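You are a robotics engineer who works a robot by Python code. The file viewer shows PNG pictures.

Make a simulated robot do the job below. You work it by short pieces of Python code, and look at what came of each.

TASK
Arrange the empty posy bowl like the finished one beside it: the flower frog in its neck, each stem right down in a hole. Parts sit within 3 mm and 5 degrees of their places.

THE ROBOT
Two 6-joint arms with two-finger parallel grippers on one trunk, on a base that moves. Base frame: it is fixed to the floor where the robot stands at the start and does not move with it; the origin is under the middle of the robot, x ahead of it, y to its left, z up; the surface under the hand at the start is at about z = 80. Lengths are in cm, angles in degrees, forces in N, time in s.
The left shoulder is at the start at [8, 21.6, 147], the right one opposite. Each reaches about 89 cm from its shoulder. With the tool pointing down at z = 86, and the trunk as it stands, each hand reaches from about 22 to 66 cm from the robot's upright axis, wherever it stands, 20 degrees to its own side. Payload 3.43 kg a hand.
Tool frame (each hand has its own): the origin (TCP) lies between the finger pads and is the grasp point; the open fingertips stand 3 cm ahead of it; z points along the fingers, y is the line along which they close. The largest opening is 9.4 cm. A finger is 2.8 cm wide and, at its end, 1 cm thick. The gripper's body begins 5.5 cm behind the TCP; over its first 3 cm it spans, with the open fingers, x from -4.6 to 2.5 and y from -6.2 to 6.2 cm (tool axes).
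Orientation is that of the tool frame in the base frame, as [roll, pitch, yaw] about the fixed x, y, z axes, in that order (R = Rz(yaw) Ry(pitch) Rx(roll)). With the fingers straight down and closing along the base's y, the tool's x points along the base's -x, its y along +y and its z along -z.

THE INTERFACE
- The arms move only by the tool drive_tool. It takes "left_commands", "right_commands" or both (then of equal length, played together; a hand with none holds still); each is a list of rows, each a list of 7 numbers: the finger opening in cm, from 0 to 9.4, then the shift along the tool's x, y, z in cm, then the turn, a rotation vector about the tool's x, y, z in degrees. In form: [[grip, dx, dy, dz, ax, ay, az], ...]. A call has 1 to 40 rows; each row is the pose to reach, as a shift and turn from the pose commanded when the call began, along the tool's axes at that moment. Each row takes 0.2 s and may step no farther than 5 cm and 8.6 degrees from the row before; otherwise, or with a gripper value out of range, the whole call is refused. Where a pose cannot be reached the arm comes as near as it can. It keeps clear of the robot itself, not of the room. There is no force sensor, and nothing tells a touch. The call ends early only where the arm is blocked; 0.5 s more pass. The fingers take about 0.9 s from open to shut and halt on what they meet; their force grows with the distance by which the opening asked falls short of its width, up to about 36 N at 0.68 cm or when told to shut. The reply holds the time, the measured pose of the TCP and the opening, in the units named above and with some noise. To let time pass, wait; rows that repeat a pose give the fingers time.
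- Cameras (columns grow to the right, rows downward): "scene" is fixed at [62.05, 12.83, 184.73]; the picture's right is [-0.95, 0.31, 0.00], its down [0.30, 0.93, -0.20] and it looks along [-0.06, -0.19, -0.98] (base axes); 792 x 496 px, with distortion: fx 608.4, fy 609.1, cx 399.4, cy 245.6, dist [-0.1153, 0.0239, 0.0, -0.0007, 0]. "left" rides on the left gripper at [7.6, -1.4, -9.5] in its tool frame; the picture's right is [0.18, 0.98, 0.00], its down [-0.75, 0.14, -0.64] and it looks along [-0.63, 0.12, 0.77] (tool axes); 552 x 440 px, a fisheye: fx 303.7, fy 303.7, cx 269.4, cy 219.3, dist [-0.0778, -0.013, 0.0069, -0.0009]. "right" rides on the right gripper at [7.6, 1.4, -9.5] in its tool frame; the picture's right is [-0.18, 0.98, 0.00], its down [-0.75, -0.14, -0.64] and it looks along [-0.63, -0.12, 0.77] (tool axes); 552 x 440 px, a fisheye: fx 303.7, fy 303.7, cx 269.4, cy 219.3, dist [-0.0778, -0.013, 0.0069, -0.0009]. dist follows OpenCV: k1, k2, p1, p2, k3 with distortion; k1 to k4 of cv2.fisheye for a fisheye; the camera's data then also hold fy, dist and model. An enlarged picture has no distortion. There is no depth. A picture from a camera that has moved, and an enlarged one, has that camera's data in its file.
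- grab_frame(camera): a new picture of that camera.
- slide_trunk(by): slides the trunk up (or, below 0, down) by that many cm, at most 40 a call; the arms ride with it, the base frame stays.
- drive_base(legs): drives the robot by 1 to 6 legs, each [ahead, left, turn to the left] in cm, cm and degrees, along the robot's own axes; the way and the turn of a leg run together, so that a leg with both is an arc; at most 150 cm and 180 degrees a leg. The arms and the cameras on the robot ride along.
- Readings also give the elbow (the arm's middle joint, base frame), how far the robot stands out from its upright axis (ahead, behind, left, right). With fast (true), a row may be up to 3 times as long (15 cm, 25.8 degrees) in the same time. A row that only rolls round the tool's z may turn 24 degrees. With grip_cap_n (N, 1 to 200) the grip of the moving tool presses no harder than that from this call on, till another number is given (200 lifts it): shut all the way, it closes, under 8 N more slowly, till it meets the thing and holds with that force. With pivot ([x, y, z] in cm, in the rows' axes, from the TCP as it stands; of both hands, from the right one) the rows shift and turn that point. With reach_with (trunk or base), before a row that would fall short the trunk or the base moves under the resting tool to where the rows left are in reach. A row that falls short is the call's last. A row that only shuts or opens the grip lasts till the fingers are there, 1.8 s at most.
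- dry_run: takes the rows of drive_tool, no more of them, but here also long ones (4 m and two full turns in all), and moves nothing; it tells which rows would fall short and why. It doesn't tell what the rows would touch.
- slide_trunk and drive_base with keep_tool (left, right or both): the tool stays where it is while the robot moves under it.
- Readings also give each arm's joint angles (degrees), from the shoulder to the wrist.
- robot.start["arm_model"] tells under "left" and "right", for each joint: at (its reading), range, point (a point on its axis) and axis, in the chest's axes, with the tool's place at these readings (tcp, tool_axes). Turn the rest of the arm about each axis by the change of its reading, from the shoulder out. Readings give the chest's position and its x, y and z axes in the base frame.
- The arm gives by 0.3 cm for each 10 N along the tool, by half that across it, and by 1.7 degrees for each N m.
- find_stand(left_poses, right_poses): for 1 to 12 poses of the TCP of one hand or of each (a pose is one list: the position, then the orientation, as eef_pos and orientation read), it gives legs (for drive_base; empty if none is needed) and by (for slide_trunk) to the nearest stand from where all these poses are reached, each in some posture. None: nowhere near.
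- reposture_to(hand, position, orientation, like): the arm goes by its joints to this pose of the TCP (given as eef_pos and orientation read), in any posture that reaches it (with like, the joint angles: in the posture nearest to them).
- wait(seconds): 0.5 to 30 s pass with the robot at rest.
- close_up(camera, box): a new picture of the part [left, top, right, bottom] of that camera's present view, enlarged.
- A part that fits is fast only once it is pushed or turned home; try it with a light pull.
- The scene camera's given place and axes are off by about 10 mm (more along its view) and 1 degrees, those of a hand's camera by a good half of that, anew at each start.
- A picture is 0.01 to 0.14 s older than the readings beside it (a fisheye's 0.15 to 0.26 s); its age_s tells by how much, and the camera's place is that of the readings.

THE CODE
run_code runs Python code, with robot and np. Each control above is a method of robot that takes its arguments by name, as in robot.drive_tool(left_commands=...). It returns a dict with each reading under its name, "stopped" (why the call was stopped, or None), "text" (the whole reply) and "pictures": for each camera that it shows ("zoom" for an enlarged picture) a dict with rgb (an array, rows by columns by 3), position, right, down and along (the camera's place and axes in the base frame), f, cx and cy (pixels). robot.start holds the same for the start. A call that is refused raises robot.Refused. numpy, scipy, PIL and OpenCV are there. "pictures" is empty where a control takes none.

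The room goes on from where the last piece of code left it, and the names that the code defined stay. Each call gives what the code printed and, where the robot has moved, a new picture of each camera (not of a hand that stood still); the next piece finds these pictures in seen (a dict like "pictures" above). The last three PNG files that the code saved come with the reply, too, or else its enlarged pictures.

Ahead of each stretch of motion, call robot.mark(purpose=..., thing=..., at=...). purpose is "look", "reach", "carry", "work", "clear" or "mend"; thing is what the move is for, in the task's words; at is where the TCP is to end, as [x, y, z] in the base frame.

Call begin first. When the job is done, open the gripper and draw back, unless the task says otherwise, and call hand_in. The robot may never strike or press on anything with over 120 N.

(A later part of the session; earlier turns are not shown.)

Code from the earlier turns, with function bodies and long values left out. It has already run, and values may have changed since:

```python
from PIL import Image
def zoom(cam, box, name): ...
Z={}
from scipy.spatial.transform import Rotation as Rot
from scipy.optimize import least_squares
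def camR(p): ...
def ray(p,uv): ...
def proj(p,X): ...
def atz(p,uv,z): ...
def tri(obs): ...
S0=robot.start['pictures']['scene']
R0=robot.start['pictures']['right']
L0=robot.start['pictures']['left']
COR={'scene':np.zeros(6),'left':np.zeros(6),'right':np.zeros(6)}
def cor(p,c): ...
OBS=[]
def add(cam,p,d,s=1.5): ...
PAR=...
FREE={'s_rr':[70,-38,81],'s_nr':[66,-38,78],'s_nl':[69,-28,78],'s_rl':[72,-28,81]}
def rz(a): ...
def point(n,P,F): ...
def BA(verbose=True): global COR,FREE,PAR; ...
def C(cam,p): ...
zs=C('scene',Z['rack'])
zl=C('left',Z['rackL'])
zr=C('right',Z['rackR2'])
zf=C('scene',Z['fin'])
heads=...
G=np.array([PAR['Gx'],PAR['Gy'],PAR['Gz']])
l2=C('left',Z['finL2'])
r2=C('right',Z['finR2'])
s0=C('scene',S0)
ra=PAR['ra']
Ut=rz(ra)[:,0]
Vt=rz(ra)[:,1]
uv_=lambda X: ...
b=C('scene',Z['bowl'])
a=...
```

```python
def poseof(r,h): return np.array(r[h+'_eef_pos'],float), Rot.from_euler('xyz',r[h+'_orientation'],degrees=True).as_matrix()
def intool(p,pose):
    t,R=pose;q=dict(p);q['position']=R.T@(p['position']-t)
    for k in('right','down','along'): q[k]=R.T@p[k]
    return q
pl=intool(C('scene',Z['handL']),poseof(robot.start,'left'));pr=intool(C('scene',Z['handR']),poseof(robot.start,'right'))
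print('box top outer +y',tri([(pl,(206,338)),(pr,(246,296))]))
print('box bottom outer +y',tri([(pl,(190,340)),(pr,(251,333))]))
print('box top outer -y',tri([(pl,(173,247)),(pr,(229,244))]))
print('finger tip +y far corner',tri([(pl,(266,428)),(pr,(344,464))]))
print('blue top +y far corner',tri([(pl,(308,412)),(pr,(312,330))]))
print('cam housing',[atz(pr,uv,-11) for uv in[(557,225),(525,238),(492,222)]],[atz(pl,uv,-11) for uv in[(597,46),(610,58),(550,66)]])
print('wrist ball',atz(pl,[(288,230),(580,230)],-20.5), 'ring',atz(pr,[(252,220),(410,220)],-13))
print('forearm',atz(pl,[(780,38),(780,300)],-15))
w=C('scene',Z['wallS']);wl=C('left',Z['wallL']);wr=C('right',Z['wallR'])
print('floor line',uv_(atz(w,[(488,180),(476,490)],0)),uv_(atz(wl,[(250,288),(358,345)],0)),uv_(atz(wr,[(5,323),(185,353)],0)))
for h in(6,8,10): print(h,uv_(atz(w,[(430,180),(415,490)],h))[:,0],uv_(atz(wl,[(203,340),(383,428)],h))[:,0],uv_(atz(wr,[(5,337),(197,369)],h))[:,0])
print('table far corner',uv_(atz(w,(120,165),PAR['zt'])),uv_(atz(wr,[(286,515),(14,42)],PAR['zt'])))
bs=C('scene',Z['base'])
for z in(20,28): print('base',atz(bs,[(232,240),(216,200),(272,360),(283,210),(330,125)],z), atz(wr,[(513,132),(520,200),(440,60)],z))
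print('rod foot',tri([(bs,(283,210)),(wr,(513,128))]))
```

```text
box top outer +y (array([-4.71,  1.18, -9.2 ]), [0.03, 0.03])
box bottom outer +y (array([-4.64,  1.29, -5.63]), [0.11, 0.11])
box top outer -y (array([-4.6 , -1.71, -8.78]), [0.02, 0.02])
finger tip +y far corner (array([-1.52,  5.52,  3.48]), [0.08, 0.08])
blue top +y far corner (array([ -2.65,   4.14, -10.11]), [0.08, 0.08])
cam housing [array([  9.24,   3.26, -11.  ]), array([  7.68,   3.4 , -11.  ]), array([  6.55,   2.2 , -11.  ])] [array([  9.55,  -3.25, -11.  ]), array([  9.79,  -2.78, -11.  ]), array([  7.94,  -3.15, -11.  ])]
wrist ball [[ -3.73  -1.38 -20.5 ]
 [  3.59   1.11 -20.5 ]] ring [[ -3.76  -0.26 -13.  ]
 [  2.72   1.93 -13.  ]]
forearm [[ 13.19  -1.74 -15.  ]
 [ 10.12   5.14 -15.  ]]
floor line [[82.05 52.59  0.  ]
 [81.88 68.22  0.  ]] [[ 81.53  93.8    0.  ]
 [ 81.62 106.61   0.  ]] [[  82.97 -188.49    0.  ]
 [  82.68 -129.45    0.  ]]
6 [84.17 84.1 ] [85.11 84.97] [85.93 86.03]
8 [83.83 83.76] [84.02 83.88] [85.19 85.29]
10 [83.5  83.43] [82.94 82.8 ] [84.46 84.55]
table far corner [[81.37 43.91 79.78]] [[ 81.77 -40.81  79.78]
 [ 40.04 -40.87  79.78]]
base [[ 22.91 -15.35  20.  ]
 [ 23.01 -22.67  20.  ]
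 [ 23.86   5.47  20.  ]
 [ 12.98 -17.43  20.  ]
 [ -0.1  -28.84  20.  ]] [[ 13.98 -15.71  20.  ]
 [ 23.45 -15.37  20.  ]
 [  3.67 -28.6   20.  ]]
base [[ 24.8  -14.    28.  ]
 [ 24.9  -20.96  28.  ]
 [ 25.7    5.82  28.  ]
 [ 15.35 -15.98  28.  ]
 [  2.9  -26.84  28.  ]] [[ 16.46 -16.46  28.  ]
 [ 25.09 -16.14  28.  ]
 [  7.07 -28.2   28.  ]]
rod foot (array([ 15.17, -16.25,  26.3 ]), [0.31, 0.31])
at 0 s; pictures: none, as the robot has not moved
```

```python
AM=robot.start['arm_model']
JI=[0,1,3,4,5,6]
def fk(h,q):
    m=AM[h];R=np.eye(3);t=np.zeros(3);pts={}
    for i in JI:
        a=np.array(m['axis'][i],float);a/=np.linalg.norm(a);p=np.array(m['point'][i])
        pts[i]=R@p+t
        Ri=Rot.from_rotvec(a*np.radians(q[i]-m['at'][i])).as_matrix()
        t=R@(p-Ri@p)+t;R=R@Ri
    return R@np.array(m['tcp'])+t,R@np.array(m['tool_axes']).T,pts
def wrap(a): return (a+180)%360-180
def ik(h,stand,p,R):
    # stand: x,y,heading,chest z ; analytic, elbow-down, wrist pitch negative
    Rc=rz(stand[2]);pc=Rc.T@(p-[stand[0],stand[1],stand[3]]);Rt=Rc.T@R
    s=1 if h=='left' else -1
    sh=np.array([7.97,21.565*s,0.02]);w=pc-20.5*Rt[:,2];d=w-sh
    az=np.arctan2(d[1],d[0]);r=np.hypot(d[0],d[1]);D=np.hypot(r,d[2]);a,b=36.43,31.97
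    if D>a+b-0.05: return None
    el=np.arctan2(d[2],r);g1=np.arccos((a*a+D*D-b*b)/(2*a*D));g2=np.arccos((b*b+D*D-a*a)/(2*b*D))
    e1=el-g1;e2=el+g2;hv=np.array([np.cos(az),np.sin(az),0]);up=np.array([0,0,1.])
    E=sh+a*(np.cos(e1)*hv+np.sin(e1)*up);f=(w-E)/b
    n=np.cross(hv,up);z=Rt[:,2]
    j6=-np.degrees(np.arccos(np.clip(f@z,-1,1)));ax=np.cross(z,f);ax/=np.linalg.norm(ax)
    j5=np.degrees(np.arctan2(np.cross(n,ax)@f,n@ax))
    j7=np.degrees(np.arctan2(np.cross(-ax,Rt[:,1])@z,-ax@Rt[:,1]))
    W=lambda X:Rc@X+[stand[0],stand[1],stand[3]]
    return dict(j1=np.degrees(az),D=D,j5=j5,j6=j6,j7=j7,E=W(E),W=W(w))
for h in('left','right'): print(ik(h,(0,0,0,147),*poseof(robot.start,h)))
def boxpts(x,y,z,st=0.5):
    g=[np.linspace(a,b,max(2,int(np.ceil(abs(b-a)/st))+1)) for a,b in(x,y,z)]
    X=np.array(np.meshgrid(*g,indexing='ij')).reshape(3,-1).T
    m=np.zeros(len(X),bool)
    for i,(a,b) in enumerate((x,y,z)): m|=np.isclose(X[:,i],a)|np.isclose(X[:,i],b)
    return X[m]
_hp={}
def handpts(w,h='right'):
    k=(round(w,1),h)
    if k in _hp: return _hp[k]
    s=1 if h=='right' else -1;P=[]
    for sg in(1,-1):
        for b in[((-1.4,1.4),(w/2,w/2+1.0),(1,3)),((-1.4,1.4),(w/2,w/2+1.35),(-3,1)),((-1.6,1.6),(w/2,w/2+1.55),(-6.5,-3))]:
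            P.append(boxpts(*b,st=0.7)*[1,sg,1])
    P+=[boxpts((-2.6,2.6),(-5.2,5.2),(-10.2,-5.5),1.3),boxpts((-4.7,-2.5),(-1.6,1.6),(-9.3,-5.5),1.2),boxpts((2.6,8),(-1.5+s,1.5+s),(-12.5,-10.5),1.5)]
    Rc=camR(intool(R0 if h=='right' else L0,poseof(robot.start,h)))
    P.append(boxpts((-2.2,2.2),(-2.2,2.2),(-2.6,0.2),1.1)@Rc.T+[7.6,1.4*s,-9.5])
    for z in(-11,-13,-16,-19,-21,-23): P.append(np.array([[3.9*np.cos(a),3.9*np.sin(a),z] for a in np.arange(0,6.28,0.4)]))
    _hp[k]=np.vstack(P);return _hp[k]
def segd(X,a,b):
    ab=b-a;t=np.clip((X-a)@ab/max(ab@ab,1e-9),0,1);return np.linalg.norm(X-a-t[:,None]*ab,axis=1)
KIND={'nr':'t','ml':'t','fc':'t','mc':'t','fr':'t','nl':'b','fl':'b','mr':'b','nc':'c'}
LH={'t':11.0,'b':9.1,'c':16.6};RH={'t':1.8,'b':1.95,'c':2.75};DEPTH=3.2
def flower(kind,mouth,ax):
    c=mouth+ax*LH[kind];o=[(mouth,c,0.25)]
    o.append((c,c+ax*1.1,1.75) if kind=='t' else (c,c,RH[kind]))
    return o
def axis(az,lean): return rz(az)@np.array([np.sin(np.radians(lean)),0,np.cos(np.radians(lean))])
UP=np.array([0,0,1.]);WALL=83.9
H=np.array([80.2,6.25,PAR['Gz']]);Ha=PAR['Ga']
def mouth(c,a,i): return c.copy() if i=='c' else c+rz(a+60*i)@[PAR['Fr'],0,0]
def world(rack,placed,skip=()):
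    O={}
    for k in rack: O['r_'+k]=flower(KIND[k],point('h_'+k,PAR,FREE),UP)
    G=np.array([PAR['Gx'],PAR['Gy'],PAR['Gz']])
    for nm,c,a,lst in(('G',G,PAR['Ga'],[0,1,2,3,4,5,'c']),('H',H,Ha,placed)):
        for i in lst: O[nm+str(i)]=flower('c',c,UP) if i=='c' else flower('bt'[i%2],mouth(c,a,i),axis(a+60*i,17.5))
    return {k:v for k,v in O.items() if k not in skip}
def clear(X,O,rad=0,extra=True):
    best=(WALL-(X@Ut).max()-rad,'wall')
    lo,hi=X.min(0)-12,X.max(0)+12
    for k,v in O.items():
        if np.any(v[1][0]<lo-5) or np.any(v[1][0]>hi+5): continue
        for a,b,r in v:
            d=segd(X,a,b).min()-r-rad
            if d<best[0]: best=(d,k)
    if extra:
        l=(X-[PAR['rx'],PAR['ry'],0])@rz(PAR['ra']);d=np.maximum(np.abs(l[:,:2]).max(1)-8.8,X[:,2]-83.9).min()-rad
        if d<best[0]: best=(d,'rack')
        for nm,c in(('bowlG',np.array([PAR['Gx'],PAR['Gy']])),('bowlH',H[:2])):
            r=np.linalg.norm(X[:,:2]-c,axis=1);d=np.minimum(np.maximum(r-6.2,X[:,2]-87.3),np.maximum(r-3.8,X[:,2]-88.1)).min()-rad
            if d<best[0]: best=(d,nm)
    return best
def HR(yaw,tilt,roll=0):
    # hand down, camera on the near side; yaw = heading in base frame; tilt>0 points the fingers ahead
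    return rz(yaw)@Rot.from_euler('y',-tilt,degrees=True).as_matrix()@Rot.from_euler('x',roll,degrees=True).as_matrix()@np.diag([-1.,1,-1])
def check(h,stand,p,R,w,O):
    k=ik(h,stand,p,R)
    if k is None: return (-9,'reach'),None
    c=clear(handpts(w,h)@R.T+p,O)
    c2=clear(np.linspace(k['E'],k['W'],12),O,4.0,False)
    return min(c,(c2[0],'arm-'+c2[1])),k
def tilt_to(ax): 
    v=np.cross(UP,ax);n=np.linalg.norm(v)
    return np.eye(3) if n<1e-9 else Rot.from_rotvec(v/n*np.arctan2(n,ax[2])).as_matrix()
G_=1.6
STAND=(*(14*Ut+31*Vt)[:2],PAR['ra'],147)
print(STAND)
seq=[('fl',0),('nl',2),('mr',4),('nr',5),('ml',1),('fc',3),('nc','c')]
def survey(seq,stand,alphas=(0,10,20,30)):
    rack=list(KIND);placed=[]
    for k,i in seq:
        rack.remove(k);O=world(rack,placed);kd=KIND[k];w=2*RH[kd]
        print('==',k,i)
        hc=point('h_'+k,PAR,FREE)+UP*LH[kd]
        ax=UP if i=='c' else axis(Ha+60*i,16);m=mouth(H,Ha,i)
        yaws=range(-60,91,15)
        print('yaw rel u      ',' '.join('%9d'%y for y in yaws))
        for al in alphas:
            a=[];b=[]
            for y in yaws:
                R=HR(y+PAR['ra'],al);c,kk=check('right',stand,hc-G_*R[:,2],R,w+1.6,O)
                k2=ik('right',stand,hc+UP*9-G_*R[:,2],R)
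                a.append('%4.1f/%4d'%(c[0],k2['j6'] if k2 else 0))
                R=tilt_to(ax)@R;cs=[check('right',stand,m+ax*(LH[kd]+s)-G_*R[:,2],R,ww,O) for s,ww in((0,w+1.0),(4.2,w))]
                b.append('%4.1f/%4d'%(min(c[0][0] for c in cs),cs[1][1]['j6'] if cs[1][1] else 0))
            print('  al',al,'pick ',' '.join(a));print('  al',al,'place',' '.join(b))
        placed.append(i)
survey(seq,STAND)
```

```text
ay([ 49.72, -25.89, 120.47])}
(np.float64(23.665218613273254), np.float64(24.432712251937673), np.float64(-19.78126557456303), 147)
== fl 0
yaw rel u             -60       -45       -30       -15         0        15        30        45        60        75        90
  al 0 pick   0.7/-102  1.6/-102  0.7/-102  0.5/-102  0.8/-102  0.5/-102  0.7/-102  1.6/-102  0.7/-102  0.5/-102  0.8/-102
  al 0 place -9.0/   0 -9.0/   0 -9.0/   0 -9.0/   0 -9.0/   0 -9.0/   0 -9.0/   0 -9.0/   0 -9.0/   0 -9.0/   0 -9.0/   0
  al 10 pick   0.4/ -99  0.9/ -98  1.0/ -97  0.6/ -96  0.8/ -95  0.5/ -95 -0.0/ -96  0.0/ -97  0.4/ -98  0.5/ -99  0.8/-101
  al 10 place -9.0/   0 -9.0/   0 -9.0/   0 -9.0/   0 -9.0/   0 -9.0/ -82 -9.0/ -82 -9.0/ -81 -9.0/   0 -9.0/   0 -9.0/   0
  al 20 pick  -0.1/ -96  0.1/ -93  1.0/ -90  0.7/ -88  0.8/ -87 -0.0/ -87 -2.3/ -88 -2.2/ -90 -0.1/ -93  0.5/ -96  0.8/-100
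  al 20 place -9.0/   0 -9.0/   0 -9.0/ -80  2.3/ -85  2.6/ -86  2.3/ -86  2.1/ -86  1.1/ -86  0.1/ -86 -0.7/ -85 -9.0/   0
  al 30 pick  -0.3/ -94 -0.7/ -88  0.1/ -83  0.2/ -79  0.3/ -76 -0.4/ -76 -2.2/ -78 -1.7/ -83 -0.3/ -88  0.2/ -93 -1.1/ -98
  al 30 place -9.0/   0 -9.0/   0  3.3/ -84  3.7/ -84  4.0/ -83  3.6/ -82  3.2/ -82  2.0/ -82  0.9/ -84 -0.1/ -85 -2.0/ -84
== nl 2
yaw rel u             -60       -45       -30       -15         0        15        30        45        60        75        90
  al 0 pick  -0.7/-112 -0.6/-112 -1.8/-112 -1.4/-112 -1.3/-112 -1.4/-112 -1.8/-112 -0.6/-112  0.4/-112  0.5/-112  0.6/-112
  al 0 place  2.5/ -95  2.5/ -95  3.0/ -95  3.7/ -95  3.5/ -95  1.8/ -95  1.9/ -95  1.8/ -95  2.9/ -95  2.5/ -95  2.5/ -95
  al 10 pick  -1.0/-109 -0.0/-107 -0.7/-105 -1.5/-104 -1.3/-103 -1.4/-103 -1.9/-103 -1.9/-105 -0.9/-106 -0.3/-108 -0.1/-110
  al 10 place  2.5/ -95  2.4/ -93  2.8/ -91  3.5/ -89  2.9/ -88  0.6/ -87  0.7/ -86  1.0/ -87  1.7/ -88  2.4/ -89  2.5/ -91
  al 20 pick  -1.3/-106 -1.6/-102 -1.3/ -98 -0.7/ -94 -1.3/ -92 -1.4/ -92 -2.0/ -93 -2.1/ -96 -2.0/-100 -1.8/-104 -1.7/-109
  al 20 place  2.6/ -95  2.4/ -91  2.7/ -87  2.6/ -82  0.7/ -79 -1.1/ -77 -1.3/ -76 -0.9/ -77  0.6/ -79  2.4/ -83  2.6/ -87
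  al 30 pick  -1.5/-103 -1.7/ -97 -1.5/ -90  0.5/ -84 -0.8/ -80 -1.5/ -79 -2.1/ -82 -1.9/ -87 -1.5/ -94 -1.8/-101 -2.0/-107
  al 30 place  2.6/ -95  2.4/ -89  2.7/ -83  2.0/ -76 -1.1/ -70 -1.4/ -65 -1.4/ -63 -1.2/ -65  0.8/ -69  2.4/ -76  2.6/ -83
== mr 4
yaw rel u             -60       -45       -30       -15         0        15        30        45        60        75        90
  al 0 pick   0.1/-108 -0.7/-108 -0.7/-108 -0.5/-108  0.8/-108  0.5/-108  0.7/-108  1.4/-108  0.7/-108  0.5/-108  0.8/-108
  al 0 place  2.7/ -97  2.5/ -97  2.6/ -97  2.7/ -97  2.5/ -97  2.5/ -97  2.5/ -97  2.7/ -97  2.5/ -97  2.5/ -97  3.0/ -97
  al 10 pick  -0.3/-103 -1.3/-102 -1.3/-101 -0.6/-100  0.2/-100  0.2/-101  1.0/-102  0.9/-103  0.4/-105  0.5/-107  0.8/-109
  al 10 place  3.0/ -97  2.6/ -95  2.6/ -94  2.7/ -93  2.4/ -92  2.5/ -91  2.5/ -91  2.7/ -92  2.5/ -93  2.4/ -94  2.8/ -95
  al 20 pick  -0.3/ -98 -1.2/ -94 -1.2/ -92 -0.2/ -90 -1.0/ -90  0.2/ -92  1.0/ -95  0.1/ -98 -0.1/-102  0.5/-106  0.8/-109
  al 20 place  2.9/ -96  2.6/ -93  2.6/ -89  2.7/ -87  2.5/ -84  2.4/ -83  2.6/ -83  2.7/ -85  2.6/ -87  2.4/ -90  2.7/ -93
  al 30 pick  -1.2/ -92 -1.6/ -86 -1.6/ -81 -1.9/ -79 -1.2/ -79  0.2/ -82  0.1/ -87 -0.7/ -93 -0.3/ -99  0.5/-105  0.8/-110
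  al 30 place  2.8/ -94  2.5/ -90  2.6/ -84  2.7/ -79  1.7/ -75  2.1/ -73  2.5/ -74  2.7/ -77  1.7/ -81  2.1/ -86  1.9/ -91
== nr 5
yaw rel u             -60       -45       -30       -15         0        15        30        45        60        75        90
  al 0 pick   0.8/-115 -0.1/-115 -1.0/-115 -0.8/-115 -0.7/-115 -0.8/-115 -1.0/-115 -0.1/-115 -0.3/-115 -0.5/-115 -0.3/-115
  al 0 place -9.0/   0 -9.0/   0 -9.0/   0 -9.0/   0 -9.0/   0 -9.0/   0 -9.0/   0 -9.0/   0 -9.0/   0 -9.0/   0 -9.0/   0
  al 10 pick  -0.5/-110 -1.4/-108 -1.6/-107 -0.9/-106 -0.6/-106 -0.5/-107 -0.0/-108  1.1/-110  0.9/-112  1.0/-114  1.2/-116
  al 10 place -9.0/   0 -9.0/ -87 -2.2/ -90 -1.8/ -91 -1.7/ -91 -1.8/ -91 -2.2/ -91 -2.8/ -90 -3.6/ -90 -4.6/ -87 -9.0/   0
  al 20 pick  -1.7/-104 -2.2/-100 -1.9/ -97 -1.0/ -96 -0.4/ -96  0.1/ -98  1.0/-101  2.1/-105  2.1/-109  2.4/-113  2.6/-117
  al 20 place -9.0/ -84 -1.2/ -91 -0.4/ -91 -0.2/ -91 -0.3/ -90 -0.1/ -89 -0.2/ -89 -1.1/ -89 -2.2/ -90 -3.3/ -89 -9.0/ -85
  al 30 pick  -2.1/ -98 -2.2/ -91 -2.0/ -86 -0.9/ -83 -0.1/ -83  0.8/ -87  1.8/ -92  2.7/ -99  3.4/-106  3.8/-112  3.8/-118
  al 30 place -9.0/ -86 -0.2/ -90 -0.3/ -89 -0.0/ -87 -0.4/ -85 -0.2/ -84  0.1/ -84 -0.1/ -84 -1.2/ -86 -2.5/ -88 -9.0/ -86
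== ml 1
yaw rel u             -60       -45       -30       -15         0        15        30        45        60        75        90
  al 0 pick   1.4/-111  1.6/-111  0.8/-111  0.7/-111  0.9/-111  0.7/-111  0.8/-111  1.2/-111  1.2/-111  1.3/-111  1.7/-111
  al 0 place -0.1/ -98 -0.1/ -98 -0.3/ -98 -0.1/ -98  0.6/ -98  1.1/ -98  0.4/ -98 -0.2/ -98 -0.2/ -98 -0.1/ -98 -0.2/ -98
  al 10 pick   1.6/-108  1.6/-106  0.9/-105  0.4/-104  0.5/-103  0.7/-103  0.7/-104 -0.0/-105 -0.1/-106  0.5/-108  0.5/-110
  al 10 place -0.0/ -98 -0.2/ -97 -0.4/ -97  0.0/ -96  0.8/ -95  1.0/ -95  0.4/ -95 -0.1/ -95 -0.1/ -96 -0.1/ -97 -0.3/ -97
  al 20 pick   1.3/-105 -0.4/-101 -0.2/ -98  0.1/ -95 -0.5/ -94  0.4/ -93  0.5/ -95 -0.3/ -97 -0.3/-101  0.4/-104 -0.5/-108
  al 20 place -0.0/ -96 -0.3/ -96 -0.3/ -94  0.2/ -92  1.0/ -90  1.0/ -89  0.5/ -89  0.1/ -90  0.0/ -91 -0.1/ -93 -0.4/ -95
  al 30 pick   0.9/-102 -1.0/ -96 -0.8/ -90  0.1/ -85 -1.3/ -82 -1.0/ -82 -0.3/ -84 -0.1/ -89 -0.3/ -95 -1.0/-101 -1.3/-107
  al 30 place -9.0/ -94 -0.4/ -94 -0.2/ -91  0.4/ -87  1.1/ -84  1.1/ -81  0.6/ -81  0.3/ -82  0.0/ -85 -0.2/ -88 -0.3/ -92
== fc 3
yaw rel u             -60       -45       -30       -15         0        15        30        45        60        75        90
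  al 0 pick   0.8/-105  1.6/-105  0.8/-105  0.7/-105  0.9/-105  0.7/-105  0.8/-105  1.6/-105  0.8/-105  0.7/-105  0.9/-105
  al 0 place  0.6/ -96  1.1/ -96  0.4/ -96 -0.2/ -96 -0.2/ -96 -0.1/ -96 -0.2/ -96 -0.3/ -96 -0.1/ -96 -0.1/ -96 -0.3/ -96
  al 10 pick   0.7/-102  1.3/-101  0.9/ -99  0.7/ -99  0.3/ -98  0.5/ -99  0.7/ -99  1.3/-101  0.7/-102  0.7/-103  0.9/-105
  al 10 place  0.6/ -95  1.1/ -93  0.6/ -91 -0.1/ -89 -0.3/ -87 -0.1/ -87 -0.1/ -87 -0.1/ -87 -0.0/ -89 -0.2/ -91 -0.4/ -93
  al 20 pick   0.5/ -98  1.0/ -95  1.0/ -92  0.2/ -91 -2.1/ -90 -1.8/ -90  0.0/ -92  1.0/ -95  0.5/ -98  0.7/-101  0.9/-104
  al 20 place  0.6/ -94  1.1/ -90  0.8/ -85  0.0/ -80 -0.4/ -77 -0.2/ -75 -0.0/ -75  0.1/ -77 -0.0/ -81 -0.3/ -85 -0.3/ -90
  al 30 pick   0.2/ -94  0.5/ -89  0.8/ -84 -0.1/ -81 -2.0/ -79 -2.2/ -80  0.2/ -84  0.5/ -88  0.2/ -94  0.7/ -99  0.9/-104
  al 30 place  0.8/ -94  1.2/ -87  0.9/ -79 -0.3/ -71 -1.4/ -65 -1.0/ -62  0.0/ -62  0.2/ -66 -0.1/ -72 -0.4/ -80 -0.2/ -87
== nc c
yaw rel u             -60       -45       -30       -15         0        15        30        45        60        75        90
  al 0 pick   2.1/-125  2.8/-125  3.6/-125  4.4/-125  5.3/-125  4.4/-125  3.6/-125  2.8/-125  2.1/-125  1.9/-125  2.0/-125
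  al 0 place  2.2/-109  2.2/-109  2.2/-109  2.2/-109  2.2/-109  2.2/-109  2.2/-109  2.2/-109  2.2/-109  2.2/-109  2.2/-109
  al 10 pick   2.2/-121  2.8/-119  3.6/-118  4.4/-117  5.2/-117  4.4/-117  3.6/-118  2.8/-119  2.2/-121  2.1/-123  1.9/-125
  al 10 place  2.3/-109  2.1/-107  2.0/-106  2.1/-105  2.0/-104  2.2/-104  2.3/-104  2.4/-104  2.3/-105  2.1/-106  2.0/-107
  al 20 pick   2.4/-116  2.9/-113  3.6/-109  4.4/-107  5.3/-106  4.4/-107  3.6/-109  2.9/-112  2.4/-116  2.1/-120  1.7/-124
  al 20 place  2.3/-107  1.9/-105  1.9/-102  2.1/-100  1.8/ -98  2.0/ -97  2.4/ -97  2.6/ -97  2.3/ -99  1.9/-101  1.9/-104
  al 30 pick   2.6/-111  3.1/-105  3.8/-100  4.5/ -95  5.4/ -94  4.5/ -95  3.8/ -99  3.1/-105  2.6/-111  2.1/-117  1.6/-123
  al 30 place  2.2/-106  1.8/-102  1.9/ -97  2.2/ -93  1.8/ -90  1.8/ -88  2.3/ -87  2.7/ -89  2.2/ -92  1.8/ -96  1.9/-100
at 0 s; pictures: none, as the robot has not moved
```

```python
import itertools,time,functools
l0=C('left',L0)
print('leg',uv_(atz(l0,(283,63),0)),uv_(atz(l0,(305,140),55)))
STAND=(21.0,21.0,0.0,147)
YAWS=list(range(-90,121,15));ALS=(-10,0,10,20,30);BES=(-20,-10,0,10,20)
ra=PAR['ra']
def okj(k): return k is not None and k['j6']>-113 and k['j6']<-25 and abs(k['j7'])<160 and k['D']<67
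_fast={}
def hp_near(w):
    return handpts(w)
@functools.lru_cache(None)
def pick_tab(k,other):
    O={} if other is None else {'r_'+other:flower(KIND[other],point('h_'+other,PAR,FREE),UP)}
    kd=KIND[k];w=2*RH[kd];hc=point('h_'+k,PAR,FREE)+UP*LH[kd]
    if other is None: O={n:v for n,v in world([],[]).items()}
    T=np.zeros((len(ALS),len(BES),len(YAWS)))
    for a,al in enumerate(ALS):
      for b,be in enumerate(BES):
        for c,y in enumerate(YAWS):
            if kd=='t' and be!=0: T[a,b,c]=-9;continue
            R=HR(y+ra,al,be);p=hc-G_*R[:,2]
            X=np.vstack([handpts(w+1.4)@R.T+p,handpts(w)@R.T+p+UP*2.5])
            v=clear(X,O,0,other is None)[0]
            if other is None and not(okj(ik('right',STAND,p,R)) and okj(ik('right',STAND,p+UP*5,R))): v=-9
            T[a,b,c]=v
    return T
@functools.lru_cache(None)
def place_tab(i,other):
    kd='bt'[i%2];w=2*RH[kd];ax=axis(Ha+60*i,16);m=mouth(H,Ha,i)
    O=world(['mc','fr','nc'],[]) if other is None else {'n':flower('bt'[other%2],mouth(H,Ha,other),axis(Ha+60*other,17.5))}
    T=np.zeros((len(ALS),len(BES),len(YAWS)))
    for a,al in enumerate(ALS):
      for b,be in enumerate(BES):
        for c,y in enumerate(YAWS):
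            if kd=='t' and be!=0: T[a,b,c]=-9;continue
            R=tilt_to(ax)@HR(y+ra,al,be);p=m+ax*LH[kd]-G_*R[:,2]
            X=np.vstack([handpts(w+1.0)@R.T+p,handpts(w)@R.T+p+ax*4.2])
            v=clear(X,O,0,other is None)[0]
            if other is None and not(okj(ik('right',STAND,p,R)) and okj(ik('right',STAND,p+ax*4.5,R))): v=-9
            T[a,b,c]=v
    return T
t0=time.time()
Y=np.array(YAWS,float)
@functools.lru_cache(None)
def best(k,i,rack,placed):
    P=pick_tab(k,None).copy()
    for o in rack:
        if np.linalg.norm(point('h_'+o,PAR,FREE)-point('h_'+k,PAR,FREE))<15.5 and (o=='nc' or np.linalg.norm(point('h_'+o,PAR,FREE)-point('h_'+k,PAR,FREE))<10): P=np.minimum(P,pick_tab(k,o))
    Q=place_tab(i,None).copy()
    for o in placed: Q=np.minimum(Q,place_tab(i,o))
    S=np.minimum(P,1.3)[...,None]+np.minimum(Q,1.3)[...,None,:]+2*np.minimum(np.minimum(P[...,None],Q[...,None,:]),1.0)
    S=S-0.004*np.abs(Y[:,None]-Y[None,:])-0.002*(np.abs(Y-25)[:,None]+np.abs(Y-25)[None,:])-0.015*np.abs(BES)[None,:,None,None]-0.008*np.abs(np.array(ALS)-10)[:,None,None,None]
    a,b,c,d=np.unravel_index(S.argmax(),S.shape)
    return S.max(),(k,i,ALS[a],BES[b],YAWS[c],YAWS[d],round(P[a,b,c],1),round(Q[a,b,d],1))
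@functools.lru_cache(None)
def dp(left,placed):
    if not left: return 0,()
    out=(-1e9,())
    for k in left:
        l2=tuple(x for x in left if x!=k)
        for i in range(6):
            if i in placed or 'bt'[i%2]!=KIND[k]: continue
            s,d=best(k,i,l2+('mc','fr','nc'),tuple(o for o in placed if (o-i)%6 in(1,5)))
            s2,d2=dp(l2,tuple(sorted(placed+(i,))))
            if s+s2>out[0]: out=(s+s2,(d,)+d2)
    return out
sc,plan=dp(('nl','fl','mr','nr','ml','fc'),())
print(sc,time.time()-t0)
for d in plan: print(d)
```

```text
leg [[42.3  39.67  0.  ]] [[46.79 44.44 55.  ]]
25.82504917633834 31.104450225830078
('fc', 3, 10, 0, 45, 45, np.float64(1.4), np.float64(4.2))
('fl', 4, 10, 0, 0, 0, np.float64(2.8), np.float64(1.9))
('nr', 5, 30, 0, 30, 15, np.float64(1.2), np.float64(1.3))
('nl', 0, 0, -20, 90, 90, np.float64(1.3), np.float64(2.0))
('ml', 1, 10, 0, -45, -30, np.float64(1.7), np.float64(1.5))
('mr', 2, 10, 0, 45, 75, np.float64(1.4), np.float64(1.4))
at 0 s; pictures: none, as the robot has not moved
```

```python
from PIL import ImageDraw
def overlay(p,pts,name,segs=(),scale=1):
    im=Image.fromarray(p['rgb']).convert('RGB')
    if scale!=1: im=im.resize((im.width*scale,im.height*scale),Image.BICUBIC)
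    d=ImageDraw.Draw(im)
    for X in pts:
        u,v=(proj(p,X)+.5)*scale-.5; d.line([u-4,v,u+4,v],fill=(255,0,0)); d.line([u,v-4,u,v+4],fill=(255,0,0))
    for s in segs:
        uv=(proj(p,np.array(s))+.5)*scale-.5; d.line([tuple(x) for x in uv],fill=(0,255,255))
    im.save(name+'.png')
Z['fA']=zoom('right',[95,160,205,300],'a1');Z['fB']=zoom('right',[340,125,450,270],'a2')
ps=poseof(robot.start,'right')
for k,n in(('fA','a1'),('fB','a2')):
    q=intool(Z[k],ps)
    overlay(q,[[x,s*y,3] for x in(1.4,-1.4) for s in(1,-1) for y in(4.7,5.7)],n)
    print(k,[proj(q,[x,s*4.7,3]) for x in(1.4,-1.4) for s in(1,-1)])
l=dict(C('left',L0));l['position']=l['position']+[21,21,0]
print('bowl in left after drive',proj(l,[H,H+[0,0,4],H+[0,0,12]]))
```

```text
fA [array([1048.27,  -72.88]), array([371.95,  46.24]), array([1045.01,  105.47]), array([444.44, 198.9 ])]
fB [array([116.01,  77.34]), array([-521.33,  189.6 ]), array([112.94, 245.42]), array([-453.02,  333.46])]
bowl in left after drive [[ 11.5  229.65]
 [ -1.7  251.25]
 [-25.21 299.91]]
at 0 s; pictures: a1.png, a2.png
```

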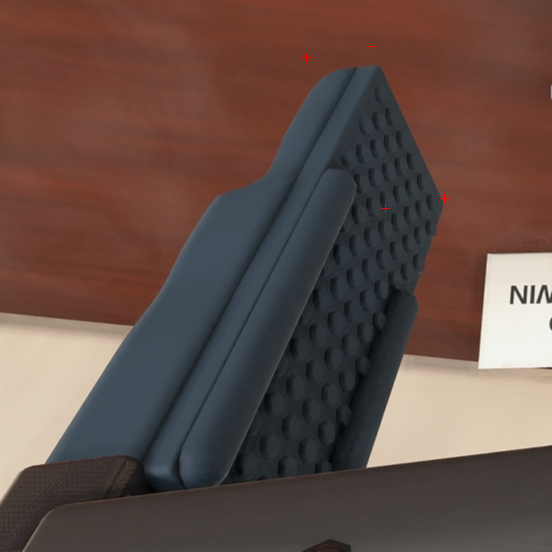

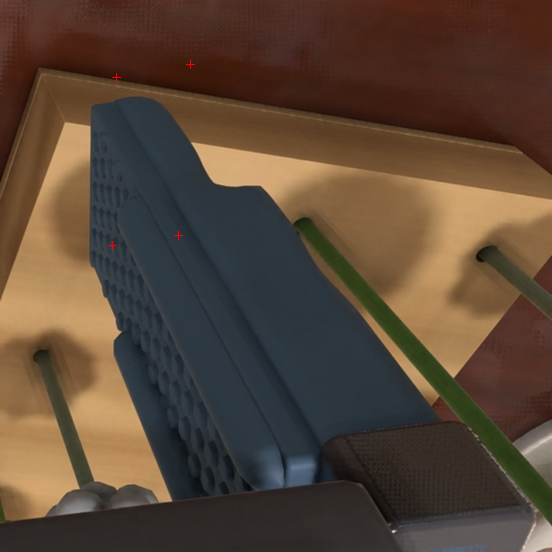

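```python
PAR.update(pw=1.3,pz=3.0)
_point0=point
def point(n,P,F):
    if n[0]=='P':
        _,sx,y=n.split(',');return np.array([float(sx)*P['pw'],float(y),P['pz']])
    return _point0(n,P,F)
add('right',intool(Z['fA'],ps),{'P,1,-4.7':(379,67),'P,-1,-4.7':(444,204)},4)
add('right',intool(Z['fB'],ps),{'P,1,4.7':(91,107),'P,-1,4.7':(91,263)},4)
psl=poseof(robot.start,'left')
add('left',intool(Z['wallL'],psl),{'P,1,4.7':(474,123),'P,-1,4.7':(359,350)},6)
PRI={'pz':(3.0,0.1),'pw':(1.33,0.06)}
def BA(verbose=True):
    global PAR,FREE,COR
    pk=list(PAR);fk=list(FREE);ck=list(COR)
    def unpack(x):
        P=dict(zip(pk,x[:len(pk)]));i=len(pk)
        F={k:x[i+3*j:i+3*j+3] for j,k in enumerate(fk)};i+=3*len(fk)
        Cc={k:x[i+6*j:i+6*j+6] for j,k in enumerate(ck)}
        return P,F,Cc
    def res(x,detail=False):
        P,F,Cc=unpack(x);r=[];cache={};pc={}
        for cam,p,n,uv,s in OBS:
            if id(p) not in cache:
                cache[id(p)]=cor(p,Cc[cam]+(Cc[p['err']] if 'err' in p else 0))
            if n not in pc: pc[n]=point(n,P,F)
            r.append((proj(cache[id(p)],pc[n])-uv)/s)
        if detail: return r
        r=list(np.concatenate(r))
        for k in Cc:
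            r+=list(Cc[k]/([.7,.7,.7,.8,.8,1.2] if k=='scene' else [.4,.4,.4,.4,.4,.5] if k in('left','right') else [.08,.08,.08,.05,.05,.05]))
        for k in('s_nr','s_nl'): r.append((F[k][2]-P['zt'])/0.1)
        for k,(m,s) in PRI.items(): r.append((P[k]-m)/s)
        return np.array(r)
    x0=np.r_[[PAR[k] for k in pk],np.concatenate([FREE[k] for k in fk]),np.concatenate([COR[k] for k in ck])]
    s=least_squares(res,x0,loss='soft_l1',f_scale=2)
    PAR,FREE,COR=unpack(s.x)
    sd=np.sqrt(np.diag(np.linalg.pinv(s.jac.T@s.jac)))
    if verbose:
        print({k:(round(float(v),2),round(float(e),2)) for (k,v),e in zip(PAR.items(),sd)});print({k:COR[k] for k in('scene','left','right')})
        for o,r in zip(OBS,res(s.x,True)):
            if np.linalg.norm(r)>2.5: print('big',o[0],o[2],r*o[4])
        print('rms',np.sqrt(np.mean(s.fun**2)))
BA()
# ---- motion helpers
from scipy.spatial.transform import Slerp
CMD={h:poseof(robot.start,h) for h in('left','right')};GRIP={'left':9.4,'right':9.4};LAST=robot.start
def path(h,wps,v=2.6,w=5.5,blend=2.0,ramp=3):
    # wps: (p,R,grip[,speed]) ; corners rounded, eased at both ends
    P=[CMD[h][0]]+[np.array(x[0],float) for x in wps];Rs=[CMD[h][1]]+[x[1] for x in wps];Gs=[GRIP[h]]+[x[2] for x in wps]
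    V=[x[3] if len(x)>3 else v for x in wps]
    T=[0]
    for i in range(len(wps)):
        T.append(T[-1]+max(np.linalg.norm(P[i+1]-P[i])/V[i],np.degrees(Rot.from_matrix(Rs[i].T@Rs[i+1]).magnitude())/w,abs(Gs[i+1]-Gs[i])/2.0,0.3))
    sl=Slerp(T,Rot.from_matrix(Rs));P=np.array(P)
    n=int(np.ceil(T[-1]+blend-1e-6));sc=T[-1]/(n-blend);out=[]
    for j in range(1,n+1):
        ts=np.clip((j-np.linspace(0,blend,9))*sc,0,T[-1])
        out.append((np.array([np.interp(ts,T,P[:,a]).mean() for a in range(3)]),sl(ts).mean().as_matrix(),float(np.interp(ts,T,Gs).mean())))
    return out
def rows(h,traj):
    p0,R0_=CMD[h]
    return [[float(np.clip(g,0,9.4))]+[float(x) for x in R0_.T@(p-p0)]+[float(x) for x in np.degrees(Rot.from_matrix(R0_.T@R).as_rotvec())] for p,R,g in traj]
def show(r,hs=('right',)):
    print('t',r['time'],'stopped',r['stopped'])
    for h in hs:
        p,R=poseof(r,h);print(h,p,'err',p-CMD[h][0],'rot err',np.degrees(Rot.from_matrix(R@CMD[h][1].T).as_rotvec()),'open',r[h+'_opening'],'q',r[h+'_joint angles'],'chest',r['chest position'])
def run(right=None,left=None,**kw):
    global LAST
    tr={h:t for h,t in(('right',right),('left',left)) if t}
    n=max(len(t) for t in tr.values());tr={h:t+[t[-1]]*(n-len(t)) for h,t in tr.items()}
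    r=robot.drive_tool(**{h+'_commands':rows(h,t) for h,t in tr.items()},**kw)
    for h,t in tr.items(): CMD[h]=(t[-1][0],t[-1][1]);GRIP[h]=t[-1][2]
    LAST=r;show(r,tuple(tr))
    if r['stopped'] or 'short' in r['text']: print(r['text'])
    return r
def dry(h,traj):
    print(robot.dry_run(**{h+'_commands':rows(h,traj)})['text'])
Fp=np.array([PAR['Fx'],PAR['Fy'],PAR['zt']+PAR['Fh']])
tr=path('right',[(Fp+[0,0,6.0],HR(0,0),8.0)])
dry('right',tr)
robot.mark(purpose='reach',thing='flower frog',at=[float(x) for x in Fp+[0,0,1.6]])
r=run(right=tr)
print(r['text'])
V1=zoom('right',[205,125,345,265],'a1');P1=poseof(r,'right')
print({a:b for a,b in V1.items() if a!='rgb'})
```

```text
{'zt': (79.74, 0.25), 'rx': (66.67, 0.16), 'ry': (-13.65, 0.08), 'ra': (-19.96, 0.2), 'rp': (6.61, 0.04), 'rw': (8.8, 0.04), 'rh': (4.11, 0.07), 'Fx': (57.79, 0.13), 'Fy': (-29.72, 0.09), 'Fh': (3.9, 0.1), 'Fa': (8.02, 0.33), 'Fr': (2.18, 0.01), 'Gx': (58.58, 0.16), 'Gy': (10.65, 0.08), 'Gz': (89.86, 0.21), 'Ga': (22.97, 0.45), 'Tx': (52.01, 0.21), 'Ty': (27.47, 0.19), 'pw': (1.34, 0.03), 'pz': (3.0, 0.1)}
{'scene': array([ 0.43,  0.48,  0.93, -0.15, -0.44, -1.13]), 'left': array([ 0.34,  0.08,  0.31, -0.25,  0.01,  0.89]), 'right': array([ 0.14,  0.46,  0.07,  0.03, -0.11, -0.67])}
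rms 0.48789078847263573
every row is in reach
t 2.5 stopped None
right [ 58.01 -29.79  89.54] err [ 0.22 -0.07 -0.1 ] rot err [-0.1  0.1  0.1] open 7.99 q [9.2, 26.0, 0.0, 59.9, 0.0, -86.0, -9.2] chest [0.09, -0.06, 147.01]
time: 2.5
left_eef_pos: [43.33, 15.94, 100.0]
left_orientation: [-180.0, 0.1, 180.0]
left_opening: 9.42
left_joint angles: [-9.1, 2.4, 0.0, 111.7, 0.0, -114.1, 9.1]
left_elbow: [13.14, 20.83, 110.95]
right_eef_pos: [58.01, -29.79, 89.54]
right_orientation: [-179.9, -0.1, -179.9]
right_opening: 7.99
right_joint angles: [9.2, 26.0, 0.0, 59.9, 0.0, -86.0, -9.2]
right_elbow: [26.92, -24.36, 115.82]
right joints allow a turn about the tool's z of: [180.0, -160.0]
trunk travel left (down, up): [-80.1, 3.9]
robot x, y, heading: [-0.04, -0.22, 0.2]
stands out: [62.6, 33.2, 30.4, 35.2]
chest position: [0.09, -0.06, 147.01]
chest axes: [[1.0, 0.0, -0.0003], [0.0, 1.0, 0.0001], [0.0003, -0.0001, 1.0]]
{'position': array([ 50.28, -28.21,  98.94]), 'right': array([ 0.19,  0.98, -0.  ]), 'down': array([ 0.75, -0.14,  0.64]), 'along': array([ 0.63, -0.12, -0.77]), 'f': 1121.3, 'cx': 252.8, 'cy': 374.9, 'age_s': 0.193}
at 2 s; pictures: scene, right, a1.png
```

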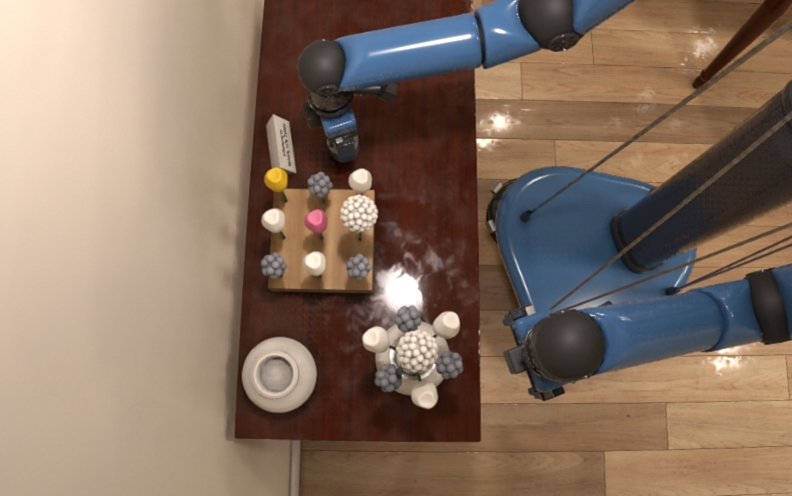

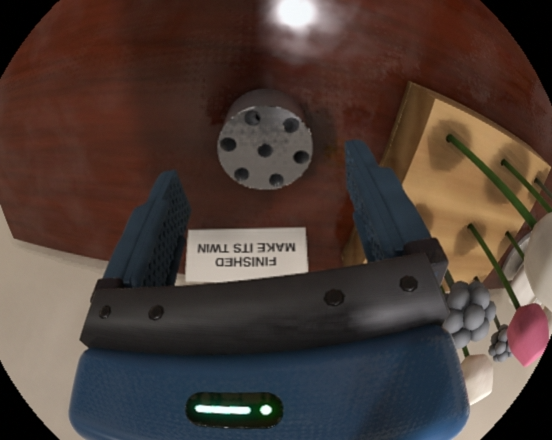

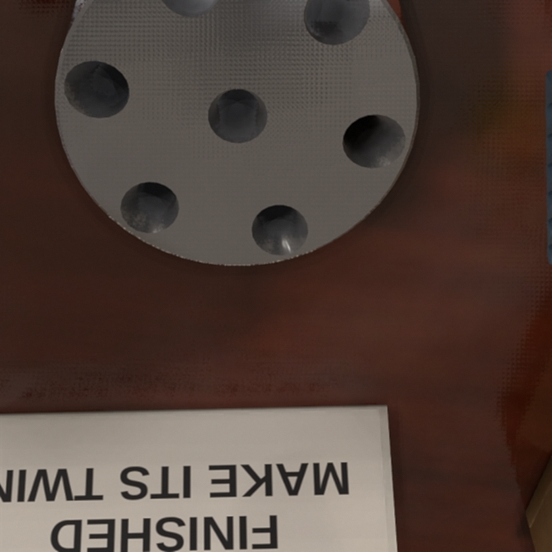

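```python
np.set_printoptions(precision=3)
for i in range(4):
    g=robot.grab_frame(camera='right');print(list(g.keys()) if i==0 else '',g['pictures']['right']['position'],g['pictures']['right']['along'])
print(r['pictures']['right']['position'] if r['pictures'] else None, seen['right']['position'])
V1=zoom('right',[205,80,325,200],'a1')
V1b=zoom('right',[385,70,552,260],'a2')
V1c=zoom('right',[420,200,552,400],'a3')
np.set_printoptions(precision=2)
```

```text
['stopped', 'text', 'taken', 'pictures'] [ 50.28 -28.21  98.94] [ 0.63  -0.119 -0.768]
 [ 50.28 -28.21  98.94] [ 0.63  -0.119 -0.768]
 [ 50.28 -28.21  98.94] [ 0.63  -0.119 -0.768]
 [ 50.28 -28.21  98.94] [ 0.63  -0.119 -0.768]
None [ 50.28 -28.21  98.94]
at 2 s; pictures: a1.png, a2.png, a3.png
```

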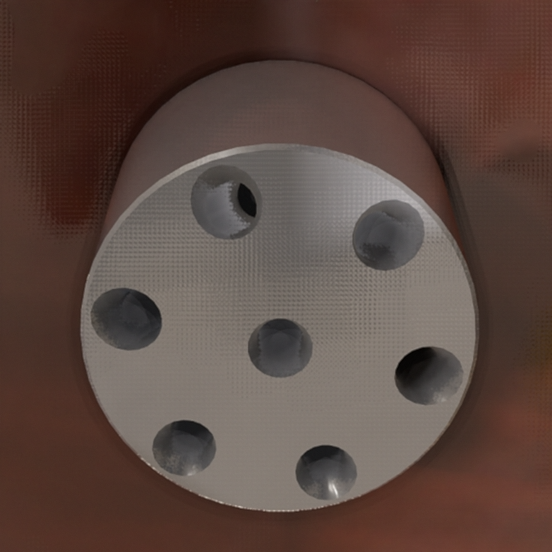

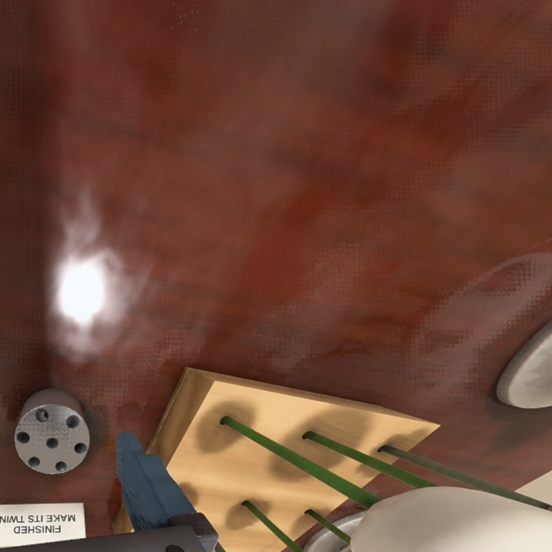

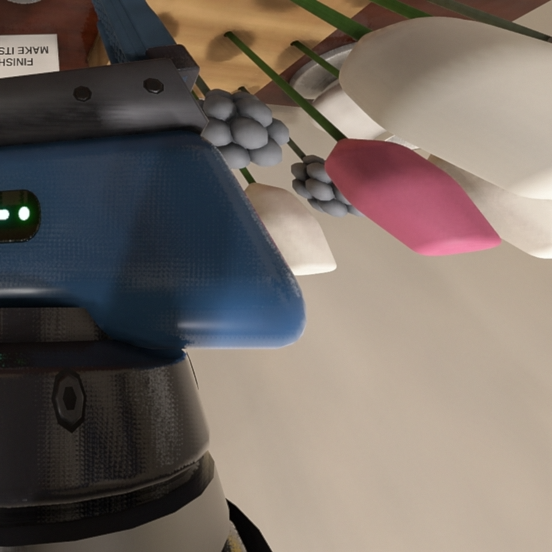

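```python
def tag(p,name):
    p['err']=name;COR.setdefault(name,np.zeros(6));return p
def C(cam,p): return cor(p,COR[cam]+(COR[p['err']] if 'err' in p else 0))
add('right',tag(V1,'e1'),{'F_c':(280,348),'F_3':(226,202),'F_2':(388,235),'F_1':(429,376),'F_0':(326,473),'F_5':(184,448),'F_4':(126,319)},1.2)
add('right',tag(V1b,'e1'),{'Rnr':(214,381),'Bnr':(187,367),'Rnl':(441,425),'h_nr':(225,420),'h_nc':(309,435),'h_nl':(385,449),'h_mr':(247,503),'h_mc':(310,512)},1.2)
add('right',tag(seen['right'],'e1'),{'s_nl':(305.5,227.5),'s_nr':(188,230)},0.7)
BA()
Fp=np.array([PAR['Fx'],PAR['Fy'],PAR['zt']+PAR['Fh']])
def fkpose(r,h):
    t,R,_=fk(h,r[h+'_joint angles']);A=np.array(r['chest axes']).T
    return A@t+r['chest position'],A@R
print(Fp,fkpose(r,'right')[0],poseof(r,'right')[0],CMD['right'][0],fkpose(robot.start,'right')[0])
q=C('right',V1)
a=atz(q,[(81,325),(478,331),(280,144),(280,511)],Fp[2]);print(np.linalg.norm(a-Fp,axis=1))
a=atz(q,[(248,348),(312,348)],Fp[2]);print('mouth',np.linalg.norm(a[0]-a[1]))
d=ray(q,(246,200));print('view into hole 3',np.degrees(np.arccos(-d[2])))
```

```text
{'zt': (79.79, 0.19), 'rx': (66.46, 0.12), 'ry': (-13.65, 0.06), 'ra': (-19.98, 0.17), 'rp': (6.58, 0.03), 'rw': (8.76, 0.03), 'rh': (4.13, 0.06), 'Fx': (57.6, 0.1), 'Fy': (-29.67, 0.06), 'Fh': (3.93, 0.08), 'Fa': (7.93, 0.21), 'Fr': (2.17, 0.01), 'Gx': (58.47, 0.12), 'Gy': (10.6, 0.06), 'Gz': (89.92, 0.17), 'Ga': (22.86, 0.44), 'Tx': (51.92, 0.18), 'Ty': (27.38, 0.16), 'pw': (1.34, 0.03), 'pz': (3.0, 0.1)}
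{'scene': array([ 0.5 ,  0.71,  0.95, -0.41, -0.41, -0.82]), 'left': array([ 0.44,  0.03,  0.42, -0.27,  0.03,  0.84]), 'right': array([ 0.56,  0.47,  0.06,  0.03, -0.  , -0.69])}
big right h_mr [-68.88  -9.16]
big right h_mc [-63.85  -8.91]
rms 5.477181169998062
[ 57.6  -29.67  83.72] [ 57.99 -29.71  89.61] [ 58.01 -29.79  89.54] [ 57.79 -29.72  89.64] [ 49.89 -25.79 100.05]
[2.77 2.77 2.79 2.74]
mouth 0.898006426032153
view into hole 3 20.025802094785934
at 2 s; pictures: none, as the robot has not moved
```

```python
def ortho(R): U,_,Vt=np.linalg.svd(R);return U@Vt
def fkpose(r,h):
    t,R,_=fk(h,r[h+'_joint angles']);A=ortho(np.array(r['chest axes']).T)
    return A@t+r['chest position'],ortho(A@R)
MOUNT={'right':(np.array([7.6,1.4,-9.5]),ortho(np.array([[-.1838,.983,0],[-.7528,-.1408,-.643],[-.632,-.118,.766]]).T)),
       'left':(np.array([7.6,-1.4,-9.5]),ortho(np.array([[.1838,.983,0],[-.7528,.1408,-.643],[-.632,.118,.766]]).T))}
def setpose(p,h,pose):
    t,R=pose;p['position']=t+R@MOUNT[h][0];p['right'],p['down'],p['along']=(R@MOUNT[h][1]).T;return p
NEW=[]
for cam,p,n,uv,s in OBS:
    if cam!='scene':
        if n[0]=='P': setpose(p,cam,(np.zeros(3),np.eye(3)))
        elif p.get('err')=='e1':
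            setpose(p,cam,fkpose(r,cam));n={'h_mr':'h_mc','h_mc':'h_ml'}.get(n,n)
        else: setpose(p,cam,fkpose(robot.start,cam))
    NEW.append((cam,p,n,uv,s))
OBS=NEW
BA()
Fp=np.array([PAR['Fx'],PAR['Fy'],PAR['zt']+PAR['Fh']]);print(Fp,COR['e1'])
CMD['right']=(fkpose(r,'right')[0],CMD['right'][1]);CMD['left']=fkpose(r,'left')
def hz(cam,box,name):
    p=zoom(cam,box,name)
    return p if cam=='scene' else setpose(p,cam,fkpose(LAST,cam))
def hpic(cam):
    p=dict(robot.grab_frame(camera=cam)['pictures'][cam])
    return p if cam=='scene' else setpose(p,cam,fkpose(LAST,cam))
def show(r,hs=('right',)):
    print('t',r['time'],'stopped',r['stopped'])
    for h in hs:
        p,R=fkpose(r,h);print(h,p,'err',p-CMD[h][0],'read-fk',poseof(r,h)[0]-p,'rot err',np.degrees(Rot.from_matrix(R@CMD[h][1].T).as_rotvec()),'open',r[h+'_opening'],'q',r[h+'_joint angles'],'chest',r['chest position'])
```

```text
{'zt': (79.9, 0.18), 'rx': (66.67, 0.11), 'ry': (-13.53, 0.06), 'ra': (-19.78, 0.17), 'rp': (6.59, 0.03), 'rw': (8.76, 0.03), 'rh': (4.1, 0.06), 'Fx': (57.88, 0.09), 'Fy': (-29.56, 0.06), 'Fh': (3.9, 0.08), 'Fa': (8.12, 0.21), 'Fr': (2.17, 0.01), 'Gx': (58.56, 0.12), 'Gy': (10.64, 0.06), 'Gz': (89.95, 0.17), 'Ga': (23.12, 0.44), 'Tx': (51.95, 0.18), 'Ty': (27.35, 0.16), 'pw': (1.34, 0.03), 'pz': (3.0, 0.1)}
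{'scene': array([ 0.51,  0.44,  0.78, -0.09, -0.26, -0.84]), 'left': array([ 0.28,  0.2 ,  0.16, -0.31, -0.1 ,  0.99]), 'right': array([ 0.26,  0.5 , -0.07,  0.23,  0.04, -0.54])}
rms 0.47413749297810526
[ 57.88 -29.56  83.8 ] [ 0.03 -0.01 -0.03 -0.01 -0.02  0.  ]
at 2 s; pictures: none, as the robot has not moved
```

```python
G=np.array([PAR['Gx'],PAR['Gy'],PAR['Gz']])
l2=C('left',Z['finL2']);r2=C('right',Z['finR2'])
for z in(87.6,87.9,88.2,88.5):
    f=lambda c,p:np.linalg.norm((atz(c,p,z)-G)[:,:2],axis=1)
    print(z,'outer',f(l2,[(230,21),(541,255),(2,160)]),f(r2,[(250,360),(400,232)]),'inner',f(l2,[(230,43),(506,260),(30,180)]))
def circ(c,r,n=60): return [np.array(c)+[r*np.cos(a),r*np.sin(a),0] for a in np.linspace(0,2*np.pi,n)]
overlay(l2,[mouth(G,PAR['Ga'],i) for i in range(6)],'a1',[circ(G,2.77),circ([*G[:2],88.1],3.78),circ([*G[:2],88.1],3.07)])
overlay(r2,[mouth(G,PAR['Ga'],i) for i in range(6)],'a2',[circ(G,2.77),circ([*G[:2],88.1],3.78),circ([*G[:2],88.1],3.07)])
```

```text
87.6 outer [3.2  3.96 3.9 ] [3.02 3.17] inner [2.81 3.51 3.55]
87.9 outer [3.46 3.91 3.79] [3.29 3.5 ] inner [3.07 3.44 3.42]
88.2 outer [3.71 3.89 3.72] [3.6  3.85] inner [3.33 3.4  3.32]
88.5 outer [3.97 3.89 3.67] [3.96 4.24] inner [3.59 3.4  3.26]
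at 2 s; pictures: a1.png, a2.png
```

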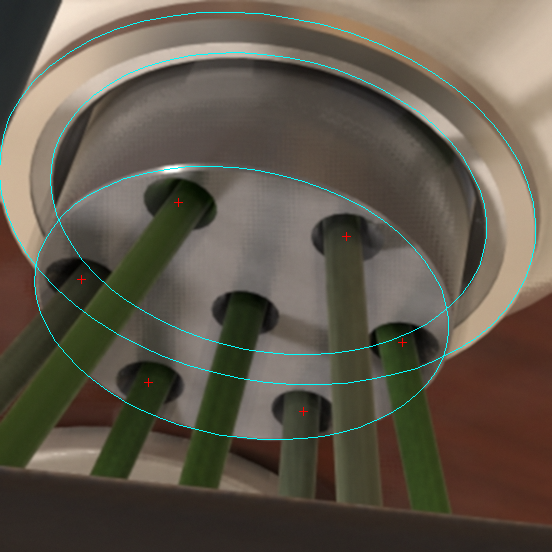

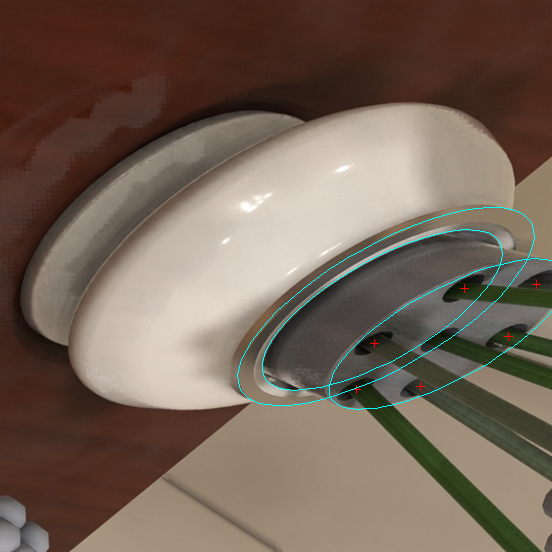

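```python
pg=Fp+[0,0,1.7]
robot.mark(purpose='reach',thing='flower frog',at=[float(x) for x in pg])
tr=path('right',[(pg,HR(0,0),7.0)],v=1.5)
tr+=[(pg,HR(0,0),0.0)]
r=run(right=tr,grip_cap_n=30)
V2=hz('right',[200,110,350,260],'a1')
```

```text
t 4.9 stopped None
right [ 57.84 -29.57  85.57] err [-0.03 -0.01  0.07] read-fk [-0.03  0.11 -0.15] rot err [-0.2   0.01 -0.06] open 5.52 q [9.0, 28.1, 0.0, 48.9, -0.2, -77.0, -8.9] chest [0.05, -0.05, 147.01]
at 5 s; pictures: scene, right, a1.png
```

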